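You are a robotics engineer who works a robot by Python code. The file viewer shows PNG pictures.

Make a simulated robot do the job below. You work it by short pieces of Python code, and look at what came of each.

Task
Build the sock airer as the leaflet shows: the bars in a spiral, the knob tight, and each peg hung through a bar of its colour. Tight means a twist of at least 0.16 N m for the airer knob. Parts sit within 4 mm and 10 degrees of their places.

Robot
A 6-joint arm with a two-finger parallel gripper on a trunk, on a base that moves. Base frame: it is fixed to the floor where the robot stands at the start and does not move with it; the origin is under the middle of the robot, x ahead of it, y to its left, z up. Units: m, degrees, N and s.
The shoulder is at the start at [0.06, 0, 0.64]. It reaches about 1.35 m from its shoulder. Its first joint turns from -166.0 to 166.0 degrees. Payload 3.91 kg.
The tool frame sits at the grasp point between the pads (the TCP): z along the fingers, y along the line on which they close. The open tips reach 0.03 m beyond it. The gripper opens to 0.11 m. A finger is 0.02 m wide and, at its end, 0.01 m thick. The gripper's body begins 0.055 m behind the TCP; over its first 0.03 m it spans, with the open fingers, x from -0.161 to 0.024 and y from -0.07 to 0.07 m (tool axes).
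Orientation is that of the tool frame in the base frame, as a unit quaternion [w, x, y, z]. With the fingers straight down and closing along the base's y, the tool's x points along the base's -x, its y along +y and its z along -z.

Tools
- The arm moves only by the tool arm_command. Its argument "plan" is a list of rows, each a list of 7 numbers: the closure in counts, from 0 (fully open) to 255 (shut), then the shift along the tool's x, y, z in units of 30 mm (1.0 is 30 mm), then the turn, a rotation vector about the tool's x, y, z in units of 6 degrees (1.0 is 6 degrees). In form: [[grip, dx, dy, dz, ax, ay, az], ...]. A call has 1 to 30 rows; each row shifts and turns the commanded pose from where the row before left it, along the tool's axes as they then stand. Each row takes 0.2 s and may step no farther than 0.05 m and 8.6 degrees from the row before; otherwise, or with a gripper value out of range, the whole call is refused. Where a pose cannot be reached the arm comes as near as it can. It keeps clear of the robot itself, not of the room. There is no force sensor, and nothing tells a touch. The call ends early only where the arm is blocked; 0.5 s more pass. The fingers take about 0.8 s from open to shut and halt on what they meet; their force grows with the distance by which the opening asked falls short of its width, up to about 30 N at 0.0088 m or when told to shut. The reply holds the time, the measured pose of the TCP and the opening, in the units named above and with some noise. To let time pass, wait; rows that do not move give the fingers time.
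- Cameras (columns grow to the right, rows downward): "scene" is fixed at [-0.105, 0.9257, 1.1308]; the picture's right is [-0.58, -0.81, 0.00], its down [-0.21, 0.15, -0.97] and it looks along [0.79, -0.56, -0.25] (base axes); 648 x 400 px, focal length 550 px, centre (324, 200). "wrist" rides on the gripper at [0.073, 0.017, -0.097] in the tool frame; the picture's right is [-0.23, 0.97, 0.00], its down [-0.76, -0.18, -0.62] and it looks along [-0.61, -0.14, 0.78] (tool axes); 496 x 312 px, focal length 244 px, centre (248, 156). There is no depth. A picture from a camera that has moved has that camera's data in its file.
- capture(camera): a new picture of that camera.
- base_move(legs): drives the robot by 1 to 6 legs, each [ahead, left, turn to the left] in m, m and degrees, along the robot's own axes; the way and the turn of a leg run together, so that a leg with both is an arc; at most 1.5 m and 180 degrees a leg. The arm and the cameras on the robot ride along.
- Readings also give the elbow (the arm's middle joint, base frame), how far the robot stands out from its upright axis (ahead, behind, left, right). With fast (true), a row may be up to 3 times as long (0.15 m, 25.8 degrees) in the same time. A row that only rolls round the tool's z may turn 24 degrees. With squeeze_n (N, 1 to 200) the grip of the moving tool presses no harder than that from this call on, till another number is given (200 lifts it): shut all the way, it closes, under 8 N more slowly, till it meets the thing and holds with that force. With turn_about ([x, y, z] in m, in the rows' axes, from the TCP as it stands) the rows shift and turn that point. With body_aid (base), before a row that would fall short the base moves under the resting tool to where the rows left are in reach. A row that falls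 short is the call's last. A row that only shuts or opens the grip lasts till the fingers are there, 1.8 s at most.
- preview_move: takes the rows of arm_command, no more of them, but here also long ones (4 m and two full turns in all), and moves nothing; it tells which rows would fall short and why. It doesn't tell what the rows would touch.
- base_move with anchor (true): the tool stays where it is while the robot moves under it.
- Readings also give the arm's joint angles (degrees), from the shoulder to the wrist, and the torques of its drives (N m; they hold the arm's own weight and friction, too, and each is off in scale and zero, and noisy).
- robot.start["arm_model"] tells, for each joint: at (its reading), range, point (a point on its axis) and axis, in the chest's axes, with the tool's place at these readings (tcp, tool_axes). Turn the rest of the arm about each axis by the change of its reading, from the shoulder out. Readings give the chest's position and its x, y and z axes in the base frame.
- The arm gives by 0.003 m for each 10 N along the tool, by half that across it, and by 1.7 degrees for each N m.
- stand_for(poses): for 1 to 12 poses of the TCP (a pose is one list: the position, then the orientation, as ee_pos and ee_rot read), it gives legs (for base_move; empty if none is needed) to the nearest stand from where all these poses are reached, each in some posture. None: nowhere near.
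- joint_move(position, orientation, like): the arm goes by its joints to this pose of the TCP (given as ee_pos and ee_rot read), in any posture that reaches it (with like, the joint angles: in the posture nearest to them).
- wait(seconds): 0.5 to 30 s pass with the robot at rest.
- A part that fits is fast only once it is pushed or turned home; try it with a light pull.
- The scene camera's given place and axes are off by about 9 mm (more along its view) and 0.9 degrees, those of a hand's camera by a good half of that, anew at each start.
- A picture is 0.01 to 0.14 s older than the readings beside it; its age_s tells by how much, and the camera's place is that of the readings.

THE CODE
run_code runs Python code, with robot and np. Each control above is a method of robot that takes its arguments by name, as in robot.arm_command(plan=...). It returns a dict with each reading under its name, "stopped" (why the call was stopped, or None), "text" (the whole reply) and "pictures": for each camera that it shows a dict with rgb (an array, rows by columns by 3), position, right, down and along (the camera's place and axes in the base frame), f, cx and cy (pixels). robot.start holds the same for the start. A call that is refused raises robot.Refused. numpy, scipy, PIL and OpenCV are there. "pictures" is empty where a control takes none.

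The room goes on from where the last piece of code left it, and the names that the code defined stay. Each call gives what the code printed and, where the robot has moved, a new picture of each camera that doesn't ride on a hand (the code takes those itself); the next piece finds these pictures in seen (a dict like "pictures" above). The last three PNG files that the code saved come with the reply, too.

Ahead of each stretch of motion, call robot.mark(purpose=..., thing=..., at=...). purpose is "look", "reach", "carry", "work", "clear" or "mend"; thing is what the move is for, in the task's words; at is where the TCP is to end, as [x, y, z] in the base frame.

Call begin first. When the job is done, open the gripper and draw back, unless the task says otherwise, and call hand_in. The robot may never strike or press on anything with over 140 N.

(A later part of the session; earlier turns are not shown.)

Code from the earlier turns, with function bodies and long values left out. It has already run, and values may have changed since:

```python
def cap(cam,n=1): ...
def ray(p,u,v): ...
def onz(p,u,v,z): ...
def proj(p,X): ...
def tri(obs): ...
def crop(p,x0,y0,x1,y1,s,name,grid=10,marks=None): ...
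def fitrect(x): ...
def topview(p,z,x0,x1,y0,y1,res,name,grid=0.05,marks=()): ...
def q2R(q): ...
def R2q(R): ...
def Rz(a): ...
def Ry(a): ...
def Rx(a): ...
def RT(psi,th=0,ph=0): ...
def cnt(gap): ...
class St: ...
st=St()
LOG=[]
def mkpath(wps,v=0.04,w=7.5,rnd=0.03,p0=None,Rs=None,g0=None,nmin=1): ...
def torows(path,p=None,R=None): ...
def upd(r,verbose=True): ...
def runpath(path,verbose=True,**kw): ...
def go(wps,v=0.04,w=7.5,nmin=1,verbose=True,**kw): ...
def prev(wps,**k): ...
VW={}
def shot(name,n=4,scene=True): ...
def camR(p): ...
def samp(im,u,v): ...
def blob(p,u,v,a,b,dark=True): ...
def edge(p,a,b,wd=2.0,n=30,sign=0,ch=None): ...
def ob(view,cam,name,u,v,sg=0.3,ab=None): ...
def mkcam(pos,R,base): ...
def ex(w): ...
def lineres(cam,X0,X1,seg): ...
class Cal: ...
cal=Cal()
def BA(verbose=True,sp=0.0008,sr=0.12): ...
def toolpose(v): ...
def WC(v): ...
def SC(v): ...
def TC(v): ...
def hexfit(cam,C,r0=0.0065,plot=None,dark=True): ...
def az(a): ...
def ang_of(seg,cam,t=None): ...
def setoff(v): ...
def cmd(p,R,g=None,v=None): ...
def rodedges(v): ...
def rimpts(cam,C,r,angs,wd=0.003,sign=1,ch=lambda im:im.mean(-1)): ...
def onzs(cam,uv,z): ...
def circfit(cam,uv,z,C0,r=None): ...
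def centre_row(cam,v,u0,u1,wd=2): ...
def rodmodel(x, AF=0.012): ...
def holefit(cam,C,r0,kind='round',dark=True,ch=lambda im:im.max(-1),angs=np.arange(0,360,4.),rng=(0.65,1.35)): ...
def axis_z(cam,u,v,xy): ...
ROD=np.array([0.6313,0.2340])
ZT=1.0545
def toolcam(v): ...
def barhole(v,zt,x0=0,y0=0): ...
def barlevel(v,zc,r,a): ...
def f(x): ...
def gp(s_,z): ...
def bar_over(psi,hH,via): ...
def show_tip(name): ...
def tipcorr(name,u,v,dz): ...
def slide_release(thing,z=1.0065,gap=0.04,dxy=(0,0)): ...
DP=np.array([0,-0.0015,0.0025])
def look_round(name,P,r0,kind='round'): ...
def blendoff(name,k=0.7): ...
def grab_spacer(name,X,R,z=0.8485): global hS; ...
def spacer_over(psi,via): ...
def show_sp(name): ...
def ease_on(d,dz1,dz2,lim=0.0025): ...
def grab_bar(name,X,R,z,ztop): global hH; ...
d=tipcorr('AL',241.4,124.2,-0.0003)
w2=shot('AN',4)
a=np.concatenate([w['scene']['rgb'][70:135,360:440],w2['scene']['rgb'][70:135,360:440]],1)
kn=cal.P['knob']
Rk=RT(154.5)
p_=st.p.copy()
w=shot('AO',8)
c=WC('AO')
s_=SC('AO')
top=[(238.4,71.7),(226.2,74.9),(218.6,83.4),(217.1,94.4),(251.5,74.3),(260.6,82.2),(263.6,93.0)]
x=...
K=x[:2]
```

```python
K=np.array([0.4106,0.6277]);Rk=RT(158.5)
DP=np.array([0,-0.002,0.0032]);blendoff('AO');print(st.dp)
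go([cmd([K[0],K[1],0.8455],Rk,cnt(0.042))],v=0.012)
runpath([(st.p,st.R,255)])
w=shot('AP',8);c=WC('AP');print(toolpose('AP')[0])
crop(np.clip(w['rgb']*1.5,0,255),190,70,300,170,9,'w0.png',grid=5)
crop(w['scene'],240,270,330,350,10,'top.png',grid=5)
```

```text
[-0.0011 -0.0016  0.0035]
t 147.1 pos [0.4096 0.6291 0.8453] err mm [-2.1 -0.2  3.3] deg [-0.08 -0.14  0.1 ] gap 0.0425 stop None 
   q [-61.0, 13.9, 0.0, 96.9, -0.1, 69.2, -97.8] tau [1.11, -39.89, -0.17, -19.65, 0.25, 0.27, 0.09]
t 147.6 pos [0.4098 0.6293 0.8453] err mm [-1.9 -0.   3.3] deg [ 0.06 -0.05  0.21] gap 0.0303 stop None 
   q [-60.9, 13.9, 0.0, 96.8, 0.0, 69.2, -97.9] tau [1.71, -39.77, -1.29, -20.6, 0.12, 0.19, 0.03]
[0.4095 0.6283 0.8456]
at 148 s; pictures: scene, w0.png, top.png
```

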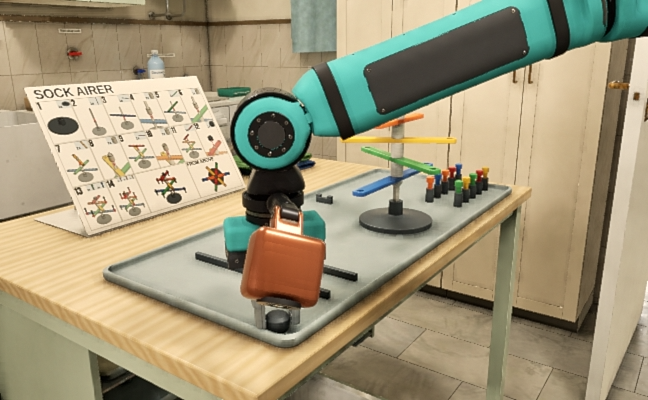

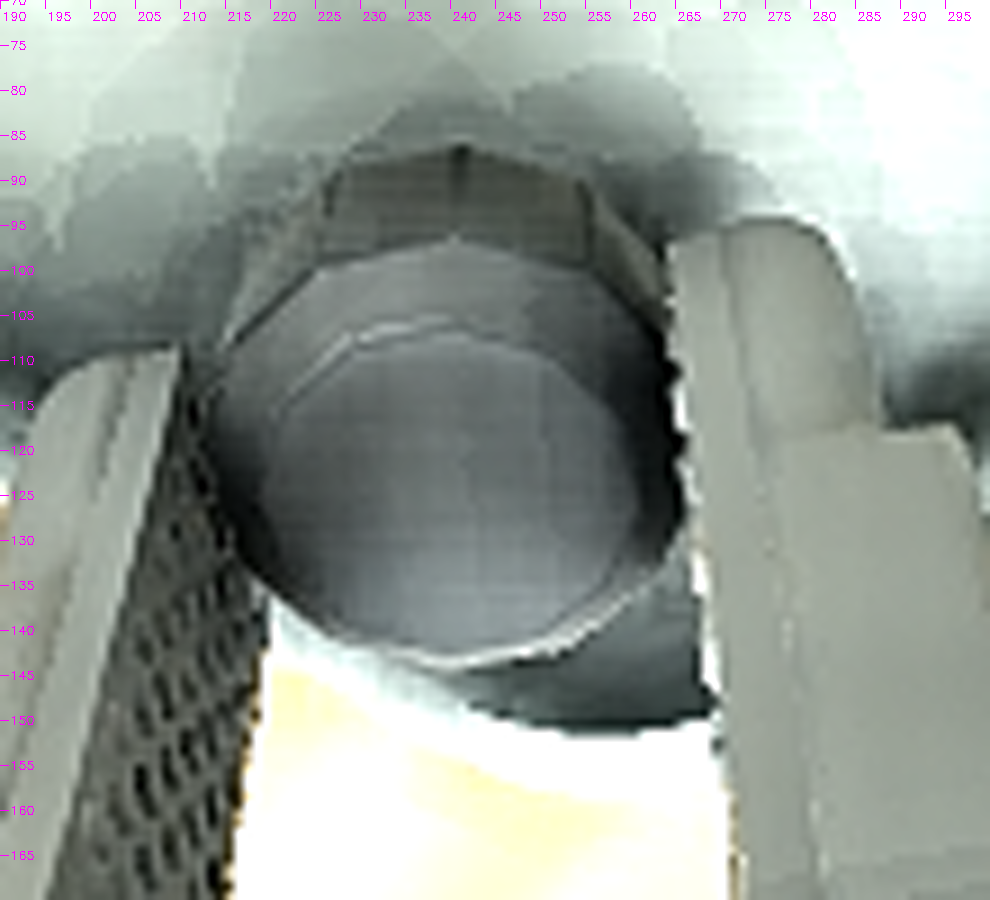

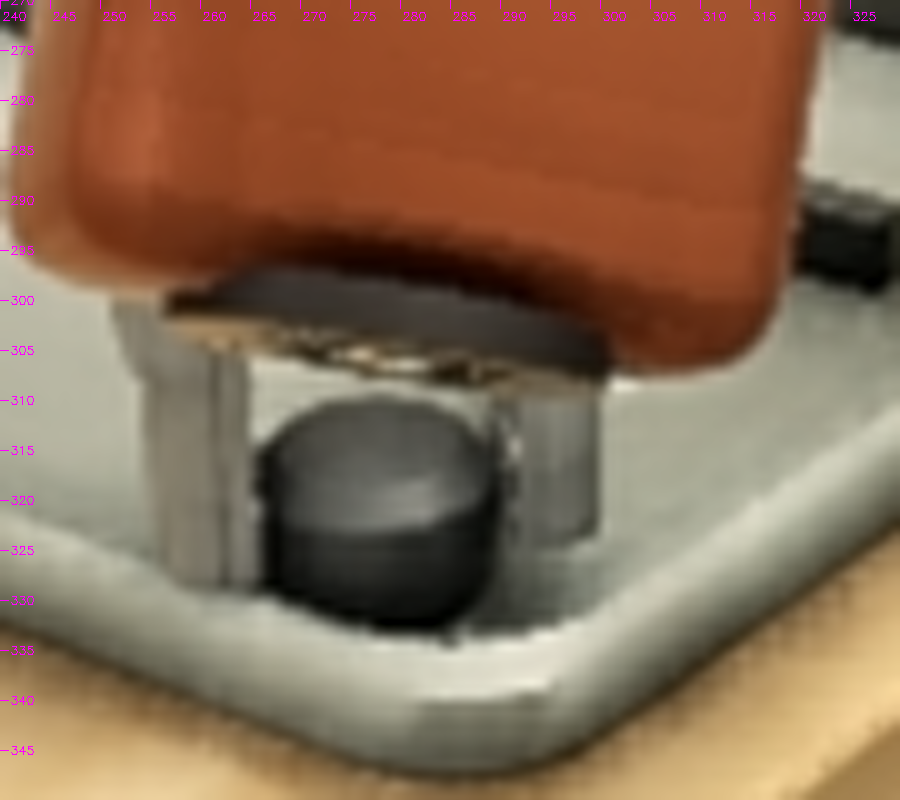

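```python
tcm=toolcam('AP');zt=toolpose('AP')[0][2]-0.8215
x,e=circfit(tcm,np.array([(240.3,96.6),(225.2,100),(215.3,109),(255.3,100),(240.6,144.3),(263.3,132.5),(217.8,132.8)]),-zt,np.zeros(2));print(zt,x,e)
hK=np.array([-x[0],0,zt+0.017]);print(hK)
Rk=RT(186);RODC=np.array([0.6315,0.2363]);tg=np.r_[RODC,ZT+0.003-0.0033]-Rk@hK
wp=[(st.p+[0,0,0.045],None,255,0.025),([0.56,0.36,1.115],RT(178),None),(tg+[0,0,0.02],Rk,None),(tg,Rk,None,0.01)]
prev(wp)
robot.mark(purpose='carry',thing='airer knob',at=[ROD[0],ROD[1],1.09])
r=go(wp);print(r['text'])
w=shot('AQ',12);c=WC('AQ');p,R=toolpose('AQ');H=p+R@hK;print(H)
holes=np.array([np.r_[H[:2],1.042]+k*0.058*az(169.5) for k in(-1,0,1)])
crop(w,160,0,330,170,6,'w0.png',grid=10,marks=proj(c,holes))
crop(w['scene'],375,60,425,115,16,'top.png',grid=5,marks=proj(SC('AQ'),np.array([H+k*0.0158*az(47) for k in(-1,0,1)])))
```

```text
0.02410271156438637 [-0.0004 -0.0003  0.0157] 0.22160248270013586
[0.0004 0.     0.0411]
19 every row is in reach
t 151.8 pos [0.629  0.2344 1.0997] err mm [-2.1 -1.9  4.4] deg [-0.23 -0.01  0.07] gap 0.0303 stop None 
   q [-22.5, 2.2, 0.0, 84.6, -0.2, 93.1, -163.6] tau [0.67, -29.63, -0.55, -21.71, 0.21, 0.4, 0.17]
time_s: 151.8
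ee_pos: [0.629, 0.2344, 1.0997]
ee_rot: [0.002, 0.999, 0.053, 0.0]
finger_gap: 0.0303
joint angles: [-22.5, 2.2, 0.0, 84.6, -0.2, 93.1, -163.6]
joint torques: [0.67, -29.63, -0.55, -21.71, 0.21, 0.4, 0.17]
elbow: [0.1247, 0.0283, 1.228]
joints allow a turn about the tool's z of: [330.0, 0.0]
robot x, y, heading: [0.0008, 0.0025, 0.0]
stands out: [0.732, 0.305, 0.305, 0.305]
chest position: [0.0623, -0.0002, 0.6395]
chest axes: [[1.0, -0.0001, -0.0031], [0.0001, 1.0, -0.0009], [0.0031, 0.0009, 1.0]]
[0.6295 0.2346 1.0588]
at 152 s; pictures: scene, w0.png, top.png
```

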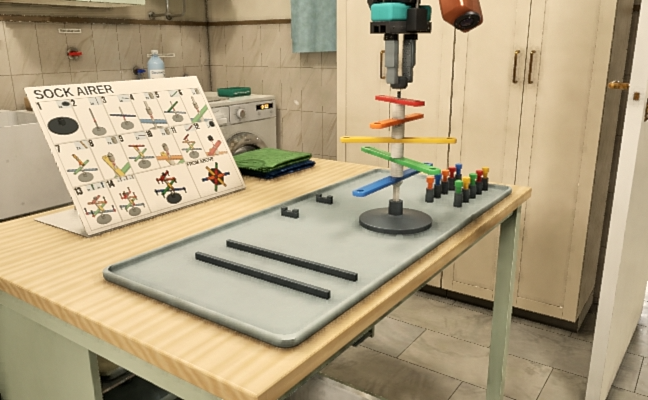

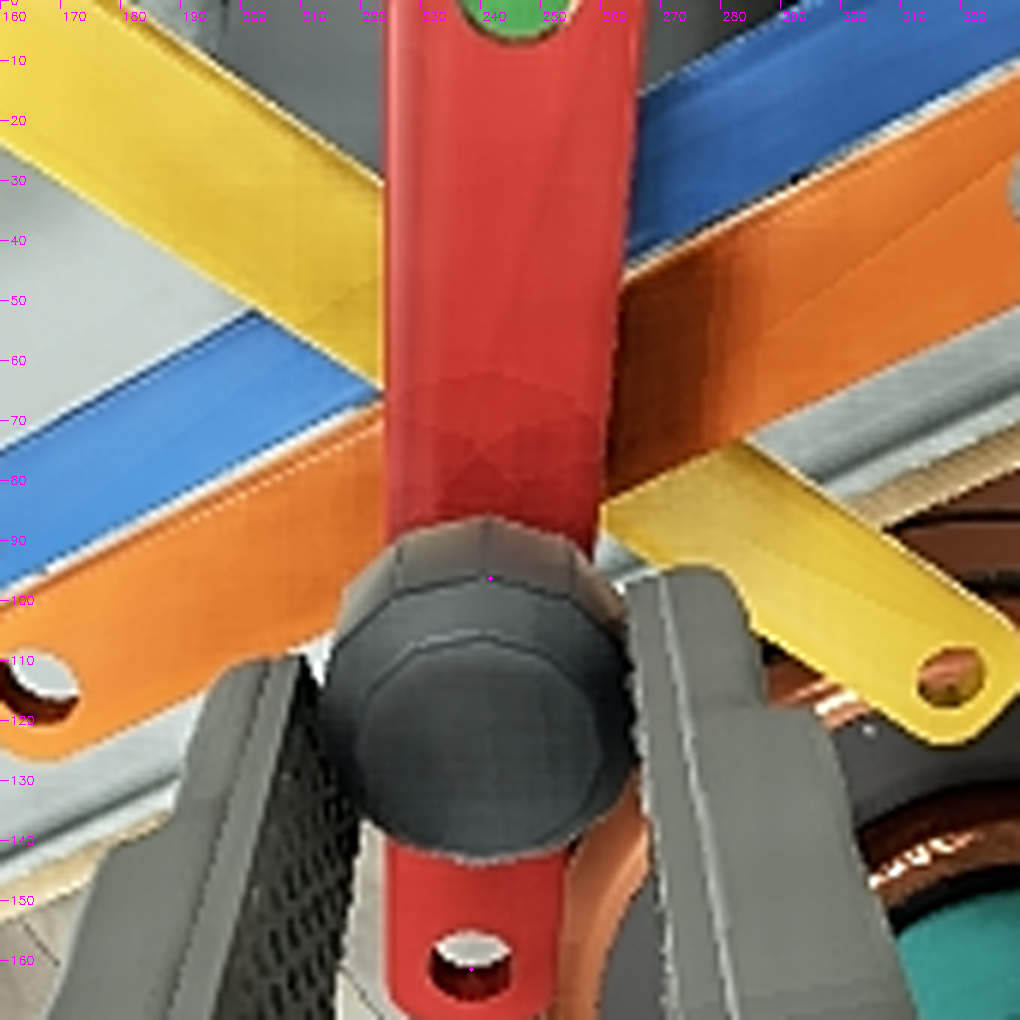

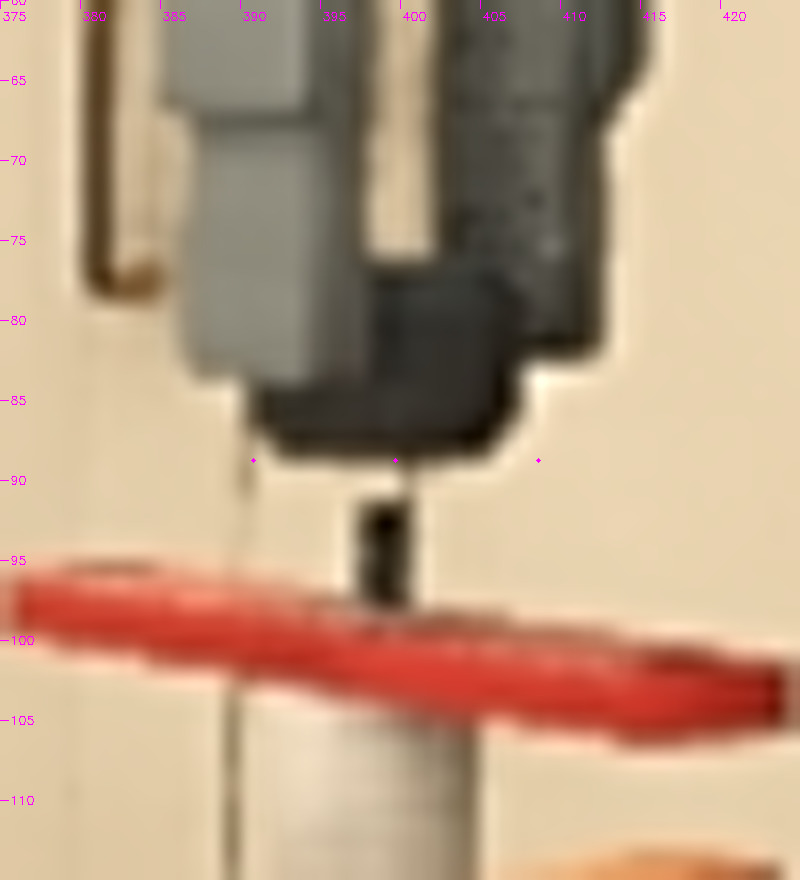

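```python
print(holefit(c,holes[2],0.006),holes[2])
go([(st.p+[0.0002,0,-0.011],None,255)],v=0.003)
w=shot('AR',8)
def knobview(name,prevname):
    a=np.concatenate([VW[n]['scene']['rgb'][60:115,372:428] for n in(prevname,name)],1);crop(a,0,0,112,55,13,'top.png',grid=5)
    crop(VW[name],160,0,330,200,4,'w0.png',grid=10)
knobview('AR','AQ')
```

```text
(array([0.5721, 0.2452, 1.042 ]), np.float64(11.15), 0, 0.14) [0.5725 0.2451 1.042 ]
t 153.1 pos [0.6298 0.2357 1.0905] err mm [-1.5 -0.6  6.2] deg [-0.11 -0.01  0.07] gap 0.0303 stop None 
   q [-22.5, 2.1, 0.0, 85.8, -0.1, 92.0, -163.6] tau [0.98, -24.34, -1.49, -17.17, 0.25, 0.36, 0.14]
at 153 s; pictures: scene, top.png, w0.png
```

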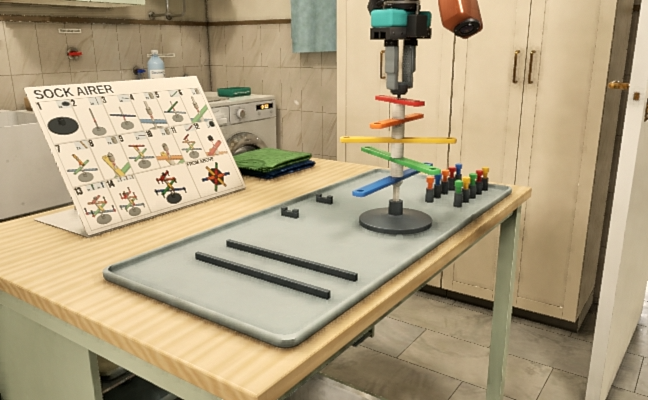

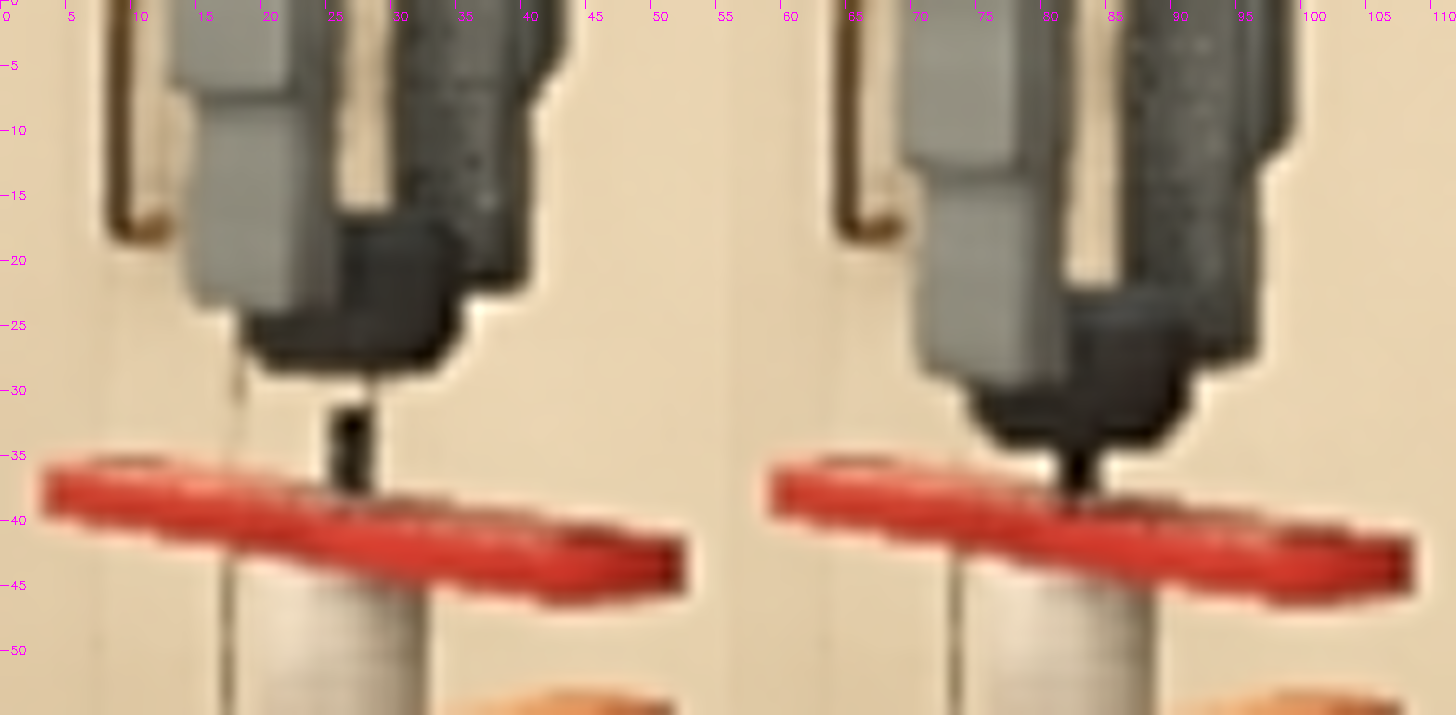

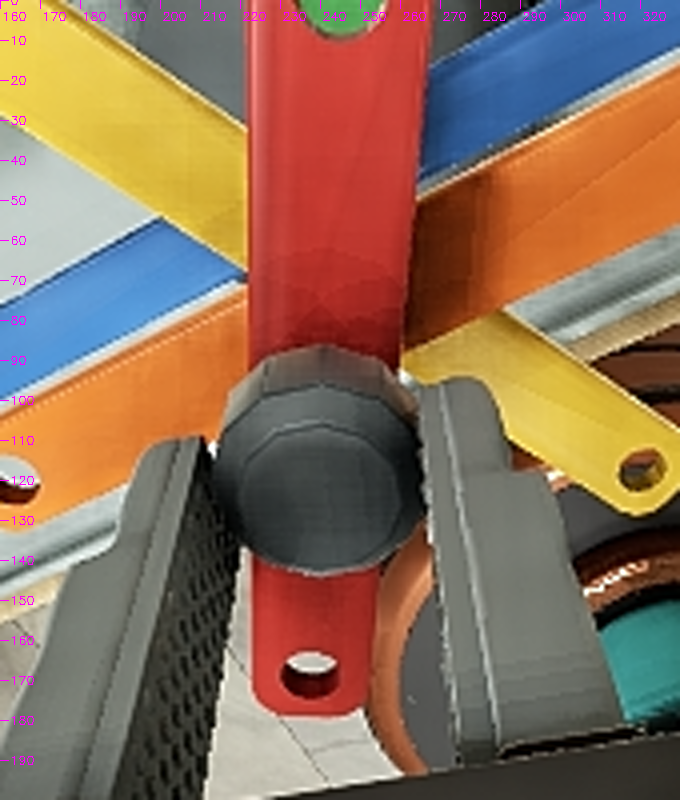

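```python
def roll(deg,step=20,g=None,verbose=True,**kw):
    n=int(np.ceil(abs(deg)/step));g=st.g if g is None else g
    path=[(st.p.copy(),st.R@Rz(deg*i/n),g) for i in range(1,n+1)]
    rows=[[float(g),0,0,0,0,0,deg/n/6]]*n
    r=robot.arm_command(plan=rows,**kw);st.p,st.R,st.g=path[-1];upd(r,verbose)
    if r['stopped']: print(r['text'])
    return r
def knobz(name):
    im=VW[name]['scene']['rgb'].mean(-1);v=np.arange(84,101,0.05);out=[]
    for u in(394.5,403.5):
        I=samp(im,np.full_like(v,u),v);k=np.argmax(np.gradient(I));out.append(round(float(v[k]),2))
    return out
def barpx(name):
    s_=VW[name]['scene'];return blob(s_,360.2,190.6,3.5,1),blob(s_,432.6,168.5,3,0.9)
robot.mark(purpose='work',thing='airer knob',at=[ROD[0],ROD[1],1.084])
roll(120)
shot('AS',8);print(knobz('AR'),knobz('AS'),barpx('AR'),barpx('AS'));knobview('AS','AR')
```

```text
t 154.9 pos [0.631  0.2366 1.09  ] err mm [-0.3  0.3  5.7] deg [ 0.06 -0.1   0.08] gap 0.0303 stop None 
   q [-22.4, 2.2, 0.0, 85.7, 0.1, 91.9, -43.7] tau [1.74, -28.65, -1.06, -18.37, -0.15, 0.91, 0.06]
[94.8, 94.75] [94.9, 94.75] ((360.25, 190.63), (433.06, 168.8)) ((360.28, 190.46), (433.18, 168.79))
at 155 s; pictures: scene, top.png, w0.png
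```

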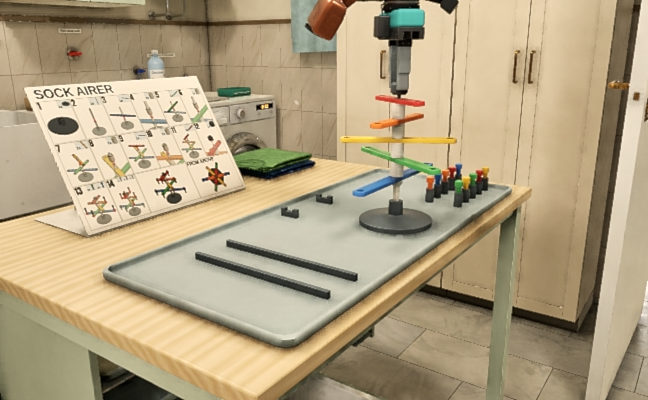

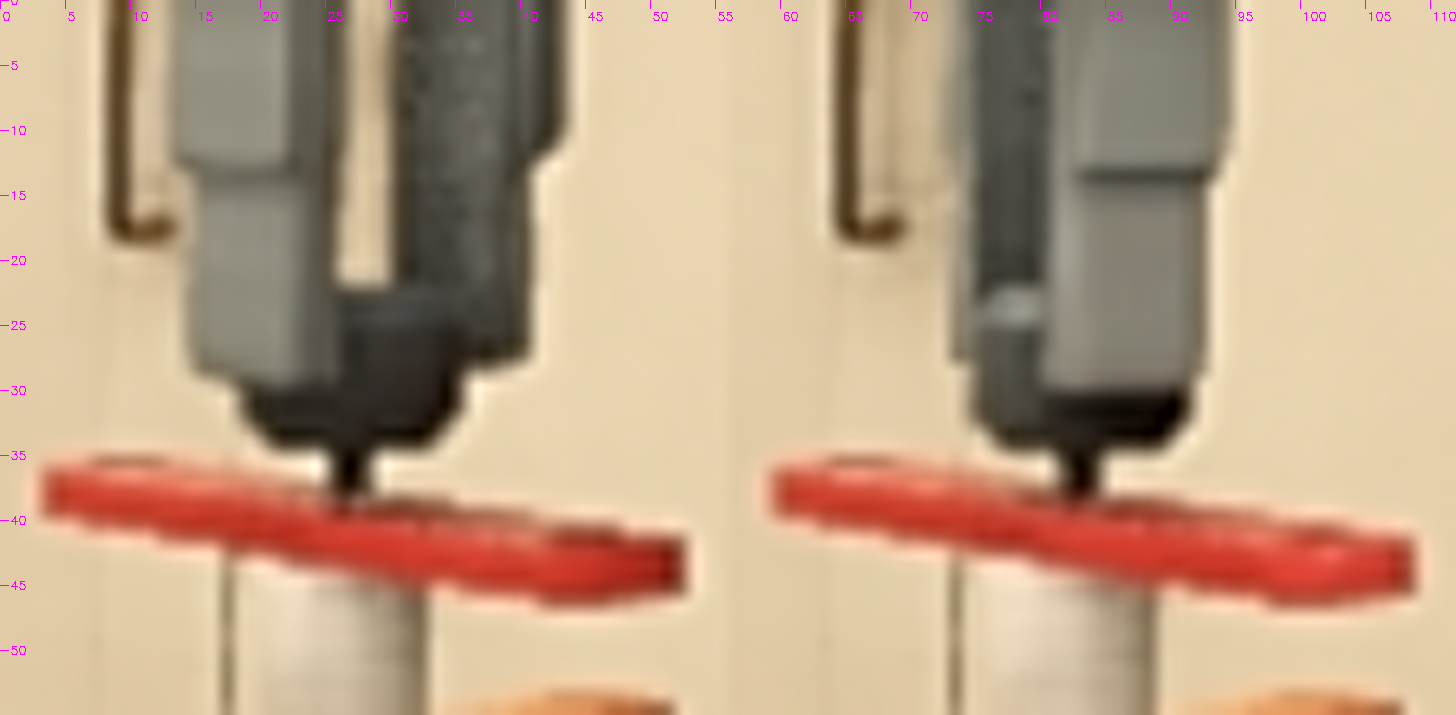

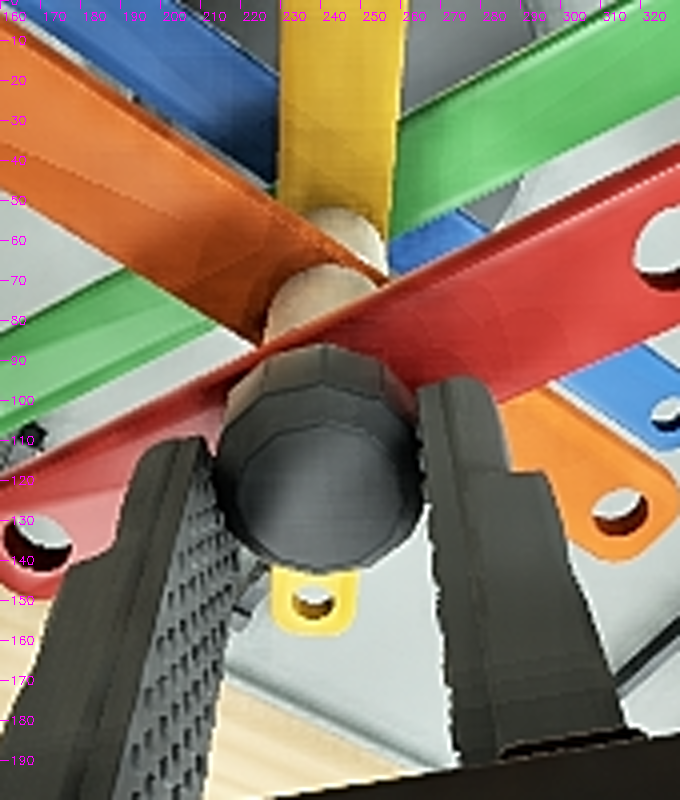

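```python
runpath([(st.p+[0,0,-0.001],st.R,255)],False)
roll(105);shot('AT',8);print(knobz('AT'),barpx('AT'))
roll(105);shot('AU',8);print(knobz('AU'),barpx('AU'));knobview('AU','AT')
```

```text
t 157.2 pos [0.6311 0.2337 1.0882] err mm [-0.2 -2.6  4.9] deg [ 0.06 -0.51  0.1 ] gap 0.0303 stop None 
   q [-22.3, 2.0, 0.0, 85.9, -0.1, 91.4, 61.2] tau [-1.56, -25.73, -1.36, -16.07, 1.1, 1.13, -0.11]
[94.9, 94.95] ((360.31, 190.73), (433.0, 168.94))
t 158.8 pos [0.6308 0.2332 1.0884] err mm [-0.5 -3.1  5.1] deg [-0.07 -0.14  0.25] gap 0.0303 stop None 
   q [-22.4, 2.1, 0.0, 85.9, -0.1, 91.7, 166.1] tau [-0.58, -24.12, -1.07, -17.93, 0.56, -0.31, 0.18]
[95.65, 95.25] ((360.18, 190.59), (433.07, 168.67))
at 159 s; pictures: scene, top.png, w0.png
```

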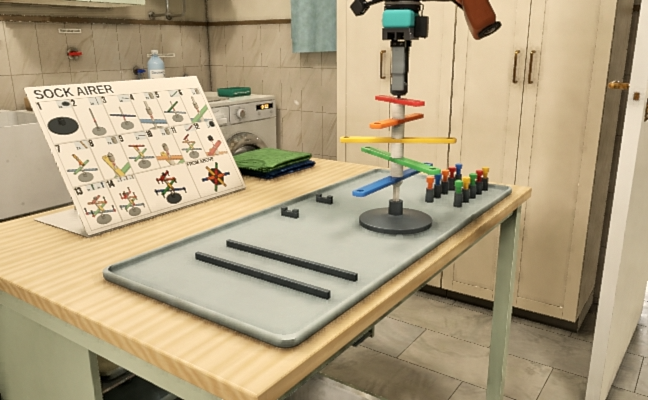

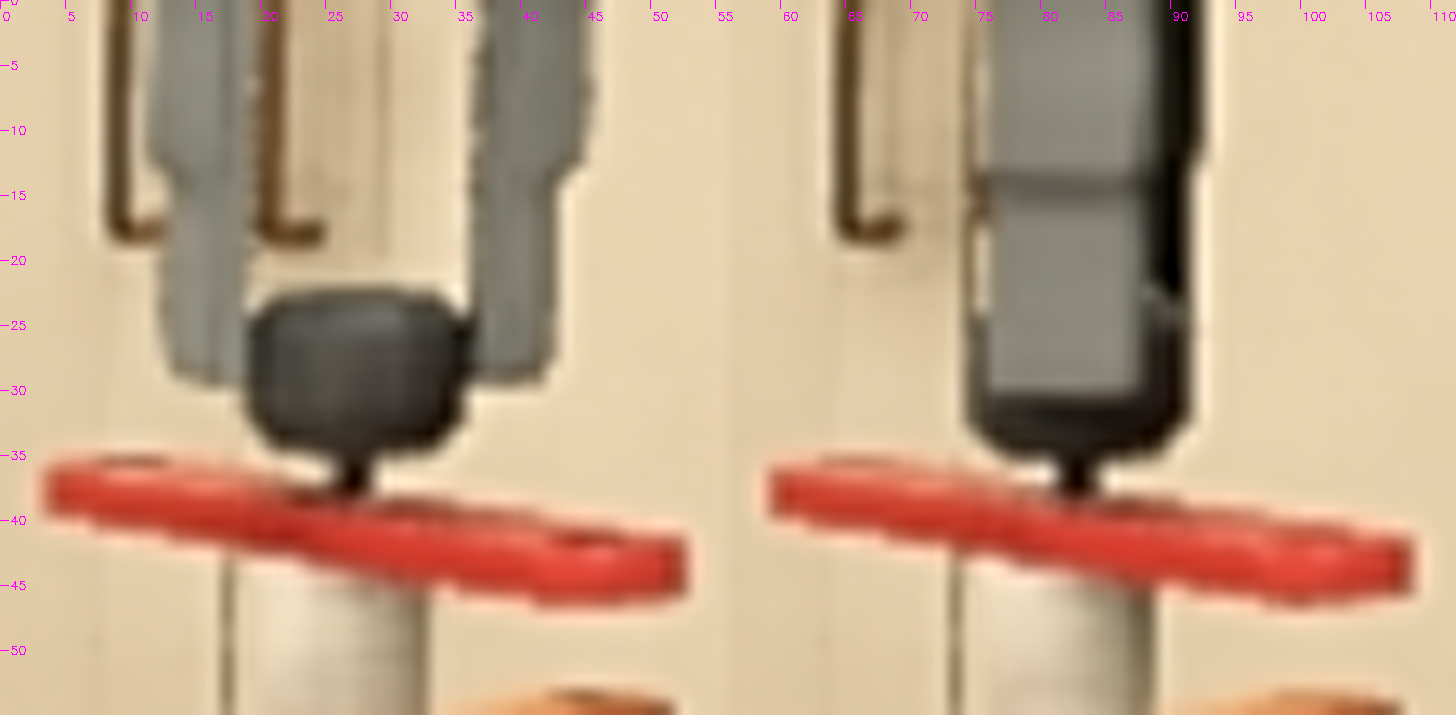

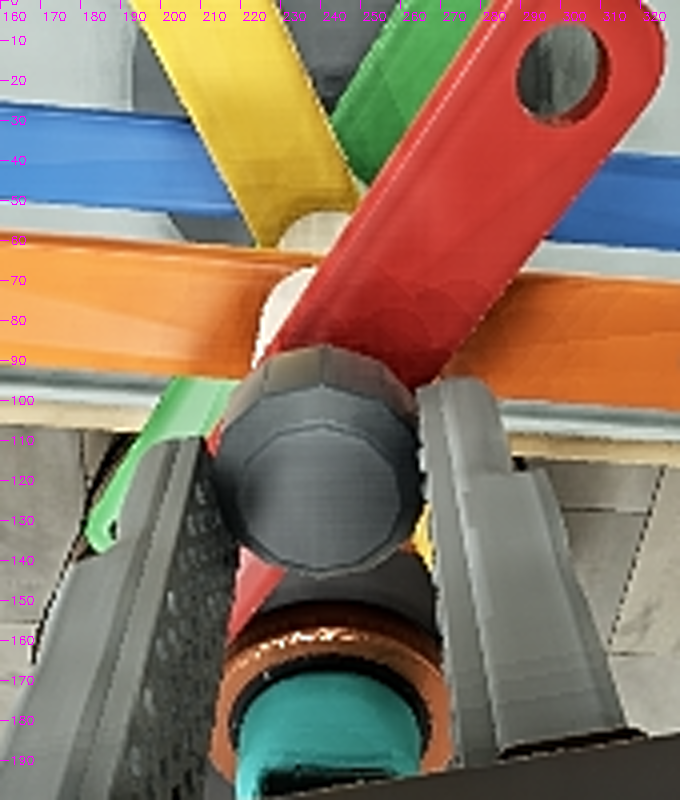

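```python
def knobtop(name):
    im=VW[name]['scene']['rgb'].mean(-1);v=np.arange(80,92,0.05)
    I=samp(im,np.full_like(v,399.3),v);return round(float(v[np.argmin(np.gradient(I))]),2)
def rewind(z,deg=330):
    g=cnt(0.039);p=np.r_[st.p[:2],z]
    rows=[[g,0,0,0,0,0,0],[g]+list(st.R.T@(p-st.p)/0.03)+[0,0,0]]
    n=int(np.ceil(deg/23.8));rows+=[[g,0,0,0,0,0,-deg/n/6]]*n+[[g,0,0,0,0,0,0],[255,0,0,0,0,0,0]]
    r=robot.arm_command(plan=[[float(a) for a in row] for row in rows]);st.p,st.R,st.g=p,st.R@Rz(-deg),255;upd(r)
    assert not r['stopped']
def stroke(deg,dz,step=23.8):
    n=int(np.ceil(deg/step));rows=[]
    if dz: rows.append([255,0,0,dz/0.03,0,0,0])
    rows+=[[255,0,0,0,0,0,deg/n/6]]*n
    r=robot.arm_command(plan=rows);st.p=st.p+st.R@[0,0,dz];st.R=st.R@Rz(deg);upd(r);return r
rewind(1.0795)
shot('AV',8);print(knobz('AV'),knobtop('AV'))
stroke(225,0.002);shot('AW',8);print(knobz('AW'),knobtop('AW'),knobtop('AT'),barpx('AW'))
if st.last['joint torques'][-1]>-0.15 and st.last['joint torques'][-1]<0.33: stroke(105,0)
shot('AX',8);print(knobz('AX'),barpx('AX'));knobview('AX','AW')
```

```text
t 163.3 pos [0.6309 0.2335 1.0813] err mm [-0.4 -2.8  1.8] deg [ 0.24 -0.22 -0.04] gap 0.0301 stop None 
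   q [-22.3, 1.9, 0.0, 86.9, 0.2, 90.8, -163.7] tau [0.23, -29.67, -1.15, -21.53, -0.04, 0.49, 0.13]
[95.35, 95.25] 82.25
t 166.1 pos [0.6301 0.2337 1.0809] err mm [-1.2 -2.6  3.4] deg [-0.18 -0.18  0.21] gap 0.03 stop None 
   q [-22.4, 2.0, 0.0, 86.9, -0.2, 90.9, 61.1] tau [-1.4, -30.78, -1.02, -21.42, 0.23, 0.6, 0.08]
[95.75, 95.8] 83.05 82.05 ((360.27, 190.63), (433.34, 168.88))
t 167.6 pos [0.6307 0.2341 1.0796] err mm [-0.6 -2.2  2.1] deg [ 0.04 -0.11 -0.25] gap 0.03 stop None 
   q [-22.3, 2.0, 0.0, 86.9, 0.0, 90.8, 166.6] tau [0.49, -28.05, -0.84, -21.63, 0.14, 0.27, 0.1]
[95.9, 95.9] ((360.25, 190.6), (433.0, 168.78))
at 168 s; pictures: scene, top.png, w0.png
```

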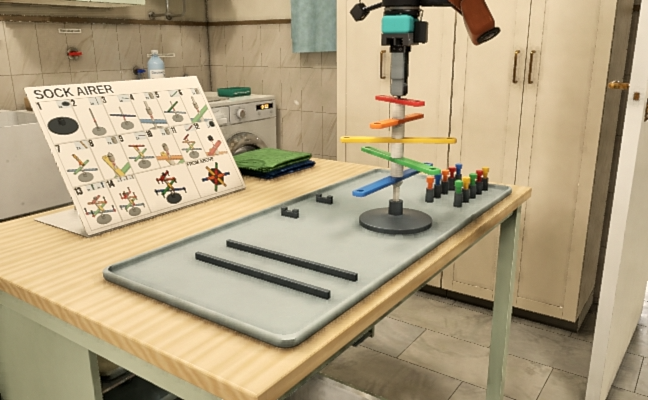

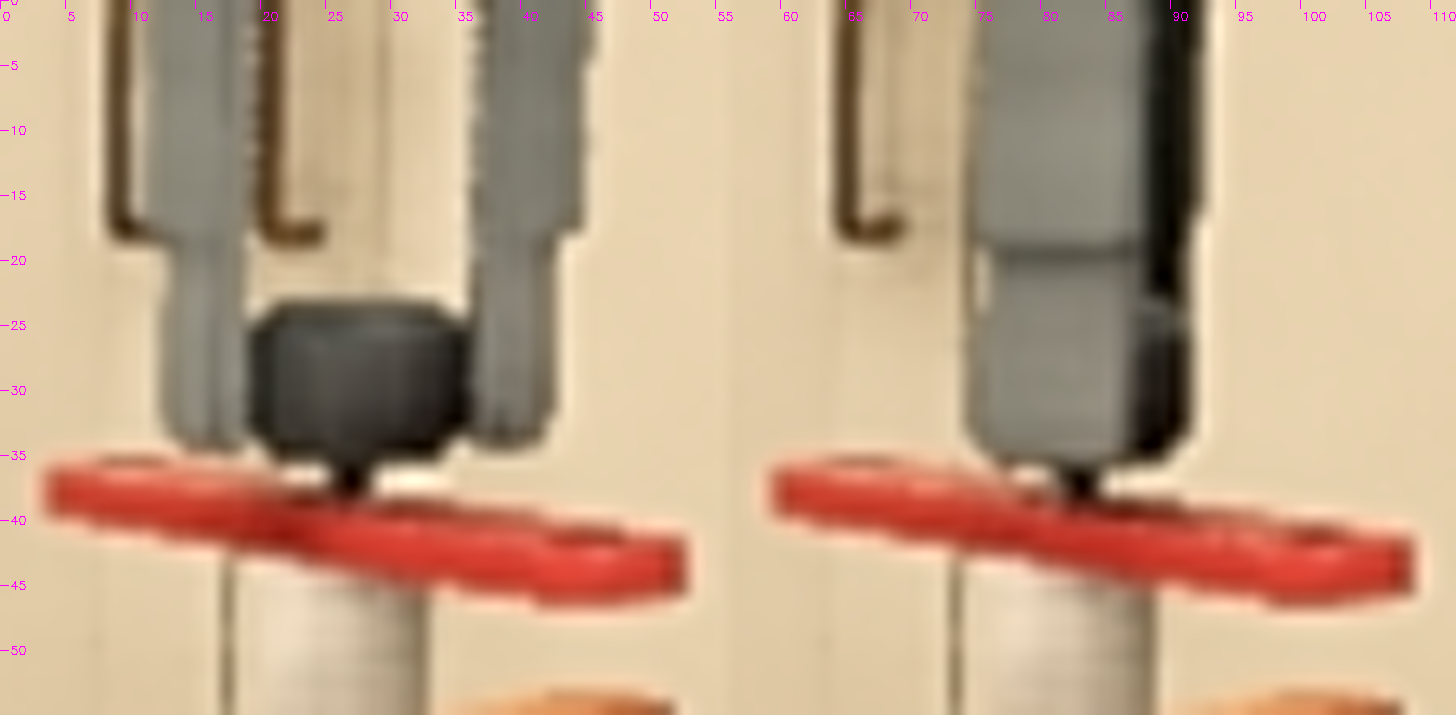

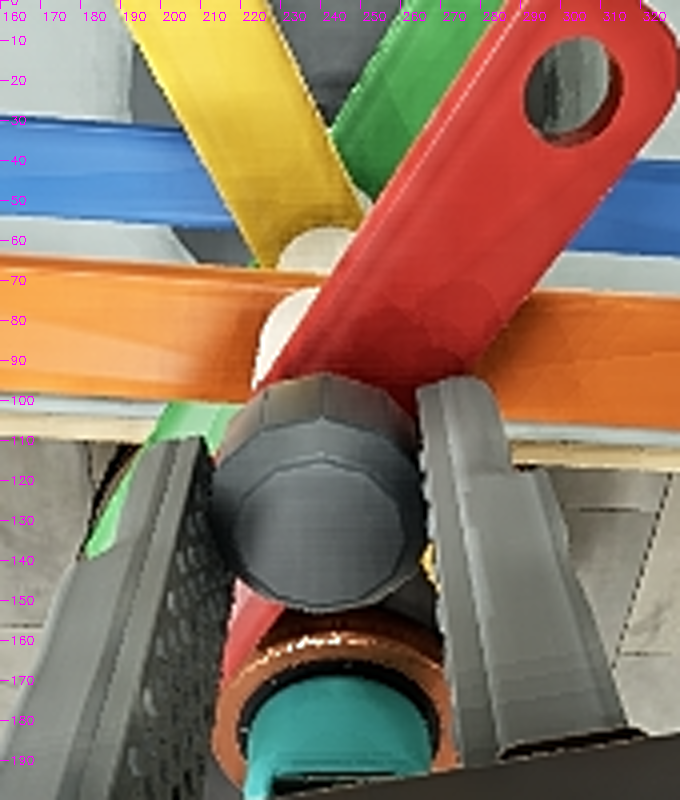

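```python
def cyc(z,nm,dz=0.002):
    rewind(z)
    stroke(225,dz);shot(nm+'a',8);print(knobz(nm+'a'),knobtop(nm+'a'),barpx(nm+'a'))
    assert -0.12<st.last['joint torques'][-1]<0.28
    stroke(105,0);shot(nm+'b',8);print(knobz(nm+'b'),barpx(nm+'b'))
    assert -0.12<st.last['joint torques'][-1]<0.28
cyc(1.0794,'k3');cyc(1.0783,'k4')
knobview('k4b','k4a')
```

```text
t 172.1 pos [0.6307 0.2349 1.0814] err mm [-0.6 -1.4  2. ] deg [ 0.24 -0.22  0.19] gap 0.0308 stop None 
   q [-22.3, 1.9, 0.0, 86.8, 0.1, 90.8, -163.9] tau [-0.04, -31.55, -1.64, -21.41, 0.14, 0.71, 0.12]
t 174.9 pos [0.6305 0.2336 1.0795] err mm [-0.8 -2.7  2.1] deg [-0.15 -0.07  0.1 ] gap 0.0308 stop None 
   q [-22.4, 2.0, 0.0, 86.8, -0.1, 91.0, 61.2] tau [0.1, -27.8, -1.0, -20.44, -0.16, 0.24, 0.18]
[96.8, 96.65] 83.1 ((360.18, 190.47), (433.14, 168.79))
t 176.4 pos [0.6289 0.2336 1.0808] err mm [-2.4 -2.7  3.4] deg [-0.   -0.36 -0.25] gap 0.0308 stop None 
   q [-22.5, 1.8, 0.0, 87.0, -0.2, 90.7, 166.6] tau [-0.87, -30.31, -1.57, -19.68, 0.36, 1.18, 0.03]
[96.9, 96.65] ((360.32, 190.62), (433.04, 169.01))
t 180.9 pos [0.6288 0.2335 1.0807] err mm [-2.5 -2.8  2.4] deg [0.1  0.23 0.07] gap 0.0302 stop None 
   q [-22.3, 2.0, 0.0, 86.9, 0.2, 91.1, -163.8] tau [0.94, -29.56, -2.12, -22.44, -0.01, 0.13, 0.16]
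t 183.7 pos [0.6311 0.2336 1.0796] err mm [-0.2 -2.7  3.3] deg [-0.15 -0.07  0.1 ] gap 0.0302 stop None 
   q [-22.4, 2.0, 0.0, 86.9, -0.2, 90.8, 61.2] tau [-0.94, -30.83, -1.16, -21.98, 0.27, 0.68, 0.18]
[99.0, 96.8] 84.05 ((360.32, 190.62), (433.18, 168.91))
t 185.1 pos [0.6305 0.2334 1.0795] err mm [-0.8 -2.9  3.2] deg [0.07 0.14 0.11] gap 0.0302 stop None 
   q [-22.3, 2.1, 0.0, 86.9, 0.1, 91.0, 166.1] tau [0.23, -28.08, -1.32, -22.47, 0.19, -0.63, 0.09]
[97.45, 96.9] ((360.04, 190.56), (432.74, 168.56))
at 185 s; pictures: scene, top.png, w0.png
```

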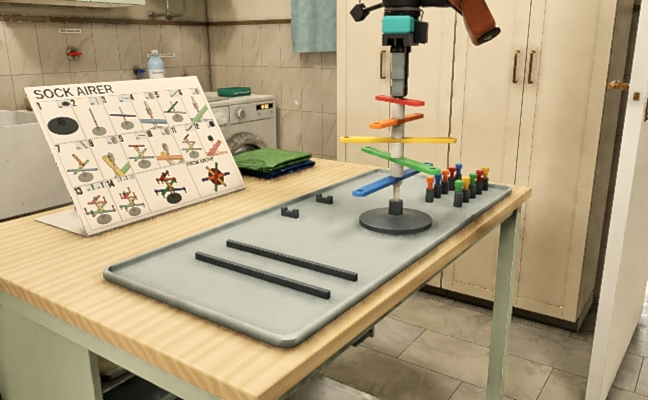

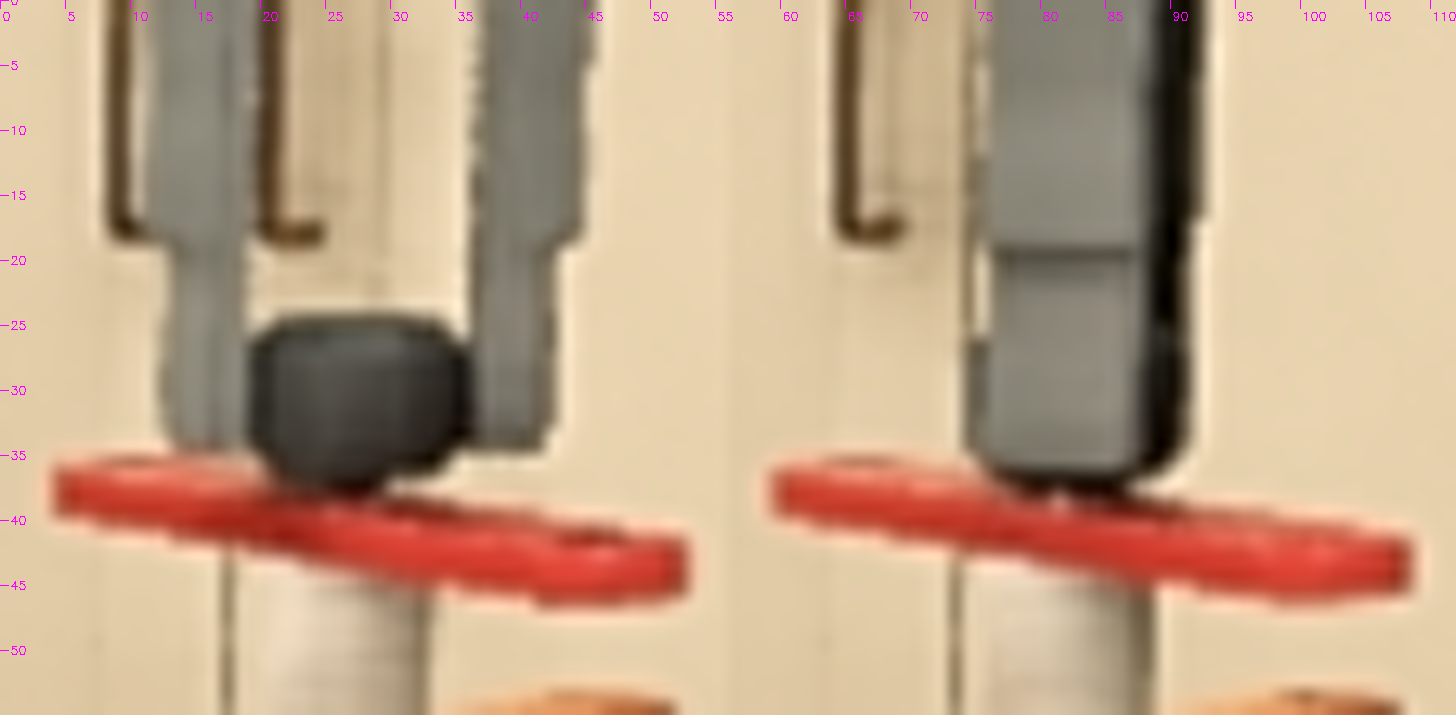

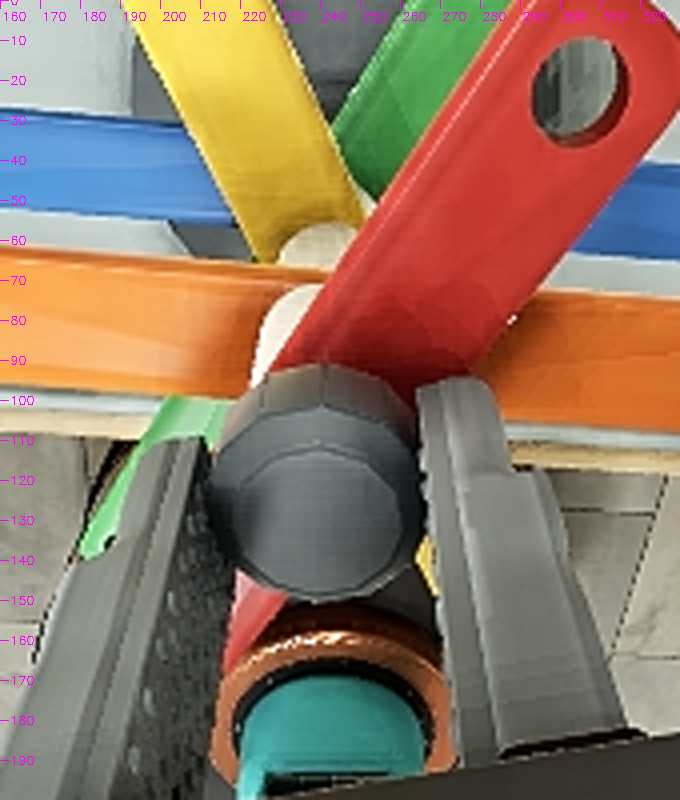

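```python
def j6(): return st.last['joint torques'][-1]
def orangepx():
    s_=cap('scene',3);return blob(s_,360.2,190.6,3.5,1)[0],blob(s_,432.9,168.8,3,0.9)[0]
def careful(chunks,dz):
    for i,a in enumerate(chunks):
        stroke(a,dz if i==0 else 0);b=orangepx();print('   bars',b)
        if abs(j6()-0.11)>0.14 or abs(b[0]-360.25)>0.7 or abs(b[1]-433.05)>0.8: print('STOP');return True
    return False
rewind(1.0775)
stopd=careful([165,70,47.5,47.5],0.0045)
shot('k5',8);print(knobz('k5'));knobview('k5','k4b')
```

```text
t 189.7 pos [0.6306 0.233  1.0795] err mm [-0.7 -3.3  2. ] deg [ 0.23  0.01 -0.04] gap 0.0304 stop None 
   q [-22.3, 2.0, 0.0, 86.9, 0.2, 90.8, -163.7] tau [0.53, -29.08, -1.06, -20.01, 0.24, 0.43, 0.1]
t 191.9 pos [0.6305 0.2335 1.0763] err mm [-0.8 -2.8  3.3] deg [ 0.36 -0.05  0.68] gap 0.0307 stop None 
   q [-22.3, 1.9, 0.0, 87.3, 0.2, 90.5, 0.7] tau [0.36, -27.78, -1.4, -19.08, 0.25, 0.29, 0.41]
   bars (360.15, 433.15)
STOP
[98.2, 99.95]
at 192 s; pictures: scene, top.png, w0.png
```

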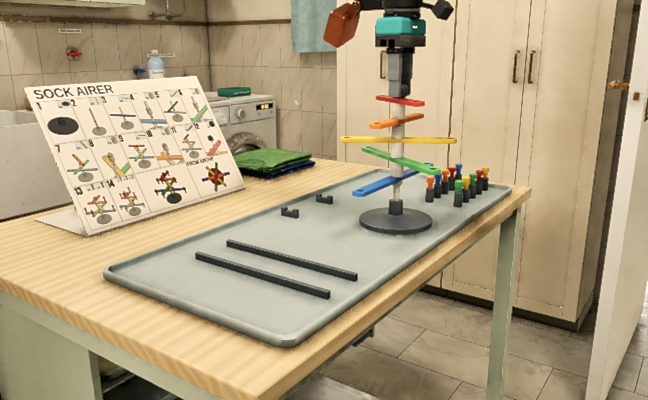

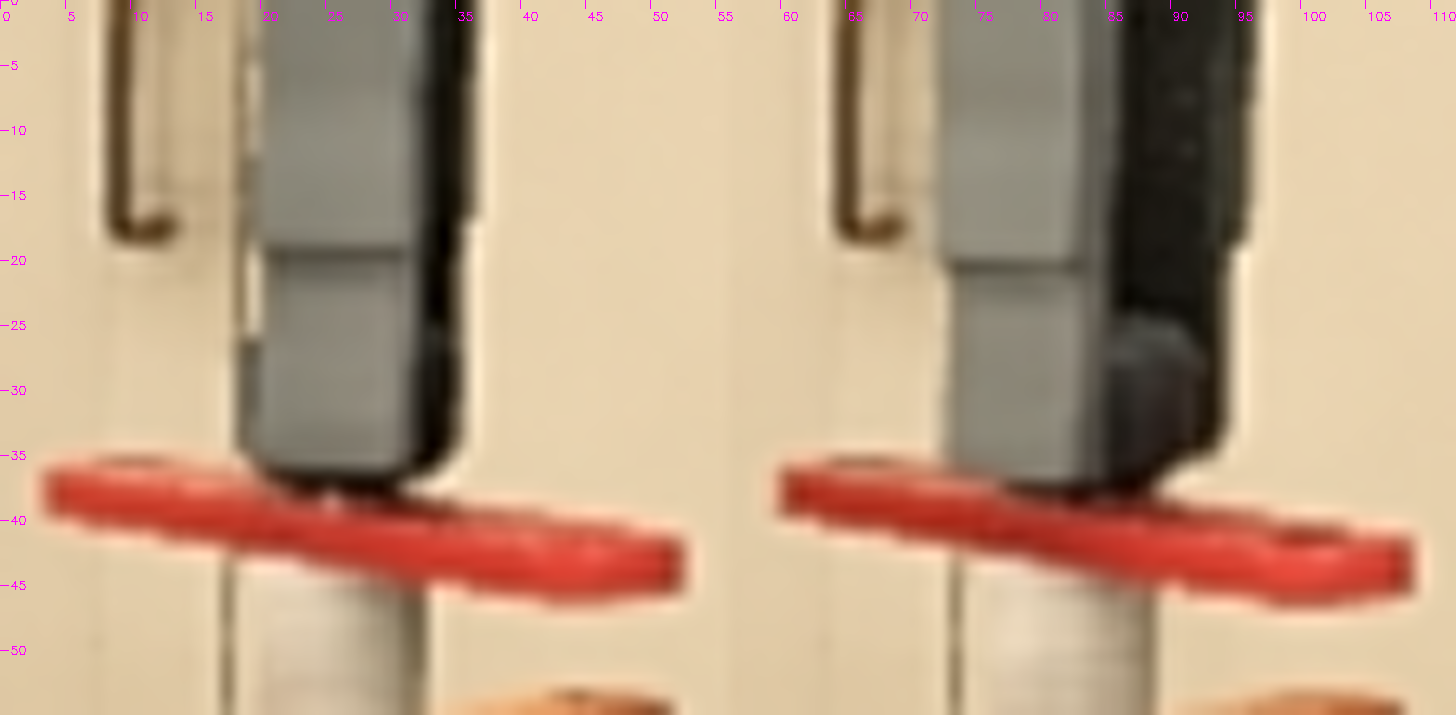

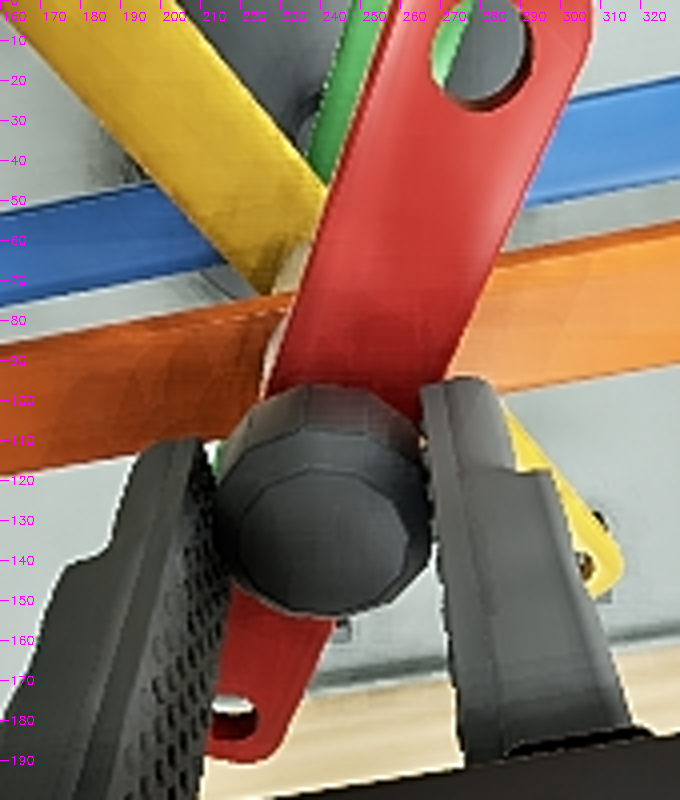

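```python
base6=[l['joint torques'][-1] for l in LOG if 153<l['time_s']<190];print('free',np.mean(base6),np.std(base6))
T=[]
for i in range(3): upd(robot.wait(seconds=0.5),False);T.append(j6())
print(T)
stroke(8,0);T=[j6()]
for i in range(2): upd(robot.wait(seconds=0.5),False);T.append(j6())
print(T,orangepx())
shot('k6',12);VW['k5']['rgb']
a=np.concatenate([VW[n]['rgb'][85:165,200:280] for n in('k4b','k5','k6')],1);crop(np.clip(a*1.8,0,255),0,0,240,80,7,'w0.png',grid=10)
```

```text
free 0.09266666666666667 0.0810322295276529
[0.36, 0.37, 0.31]
t 194.0 pos [0.6305 0.2337 1.076 ] err mm [-0.8 -2.6  3. ] deg [0.23 0.03 0.78] gap 0.0305 stop None 
   q [-22.3, 1.9, 0.0, 87.4, 0.3, 90.5, 8.6] tau [-0.45, -28.67, -1.09, -19.36, 0.46, 0.24, 0.36]
[0.36, 0.34, 0.29] (360.05, 433.1)
at 195 s; pictures: scene, w0.png
```

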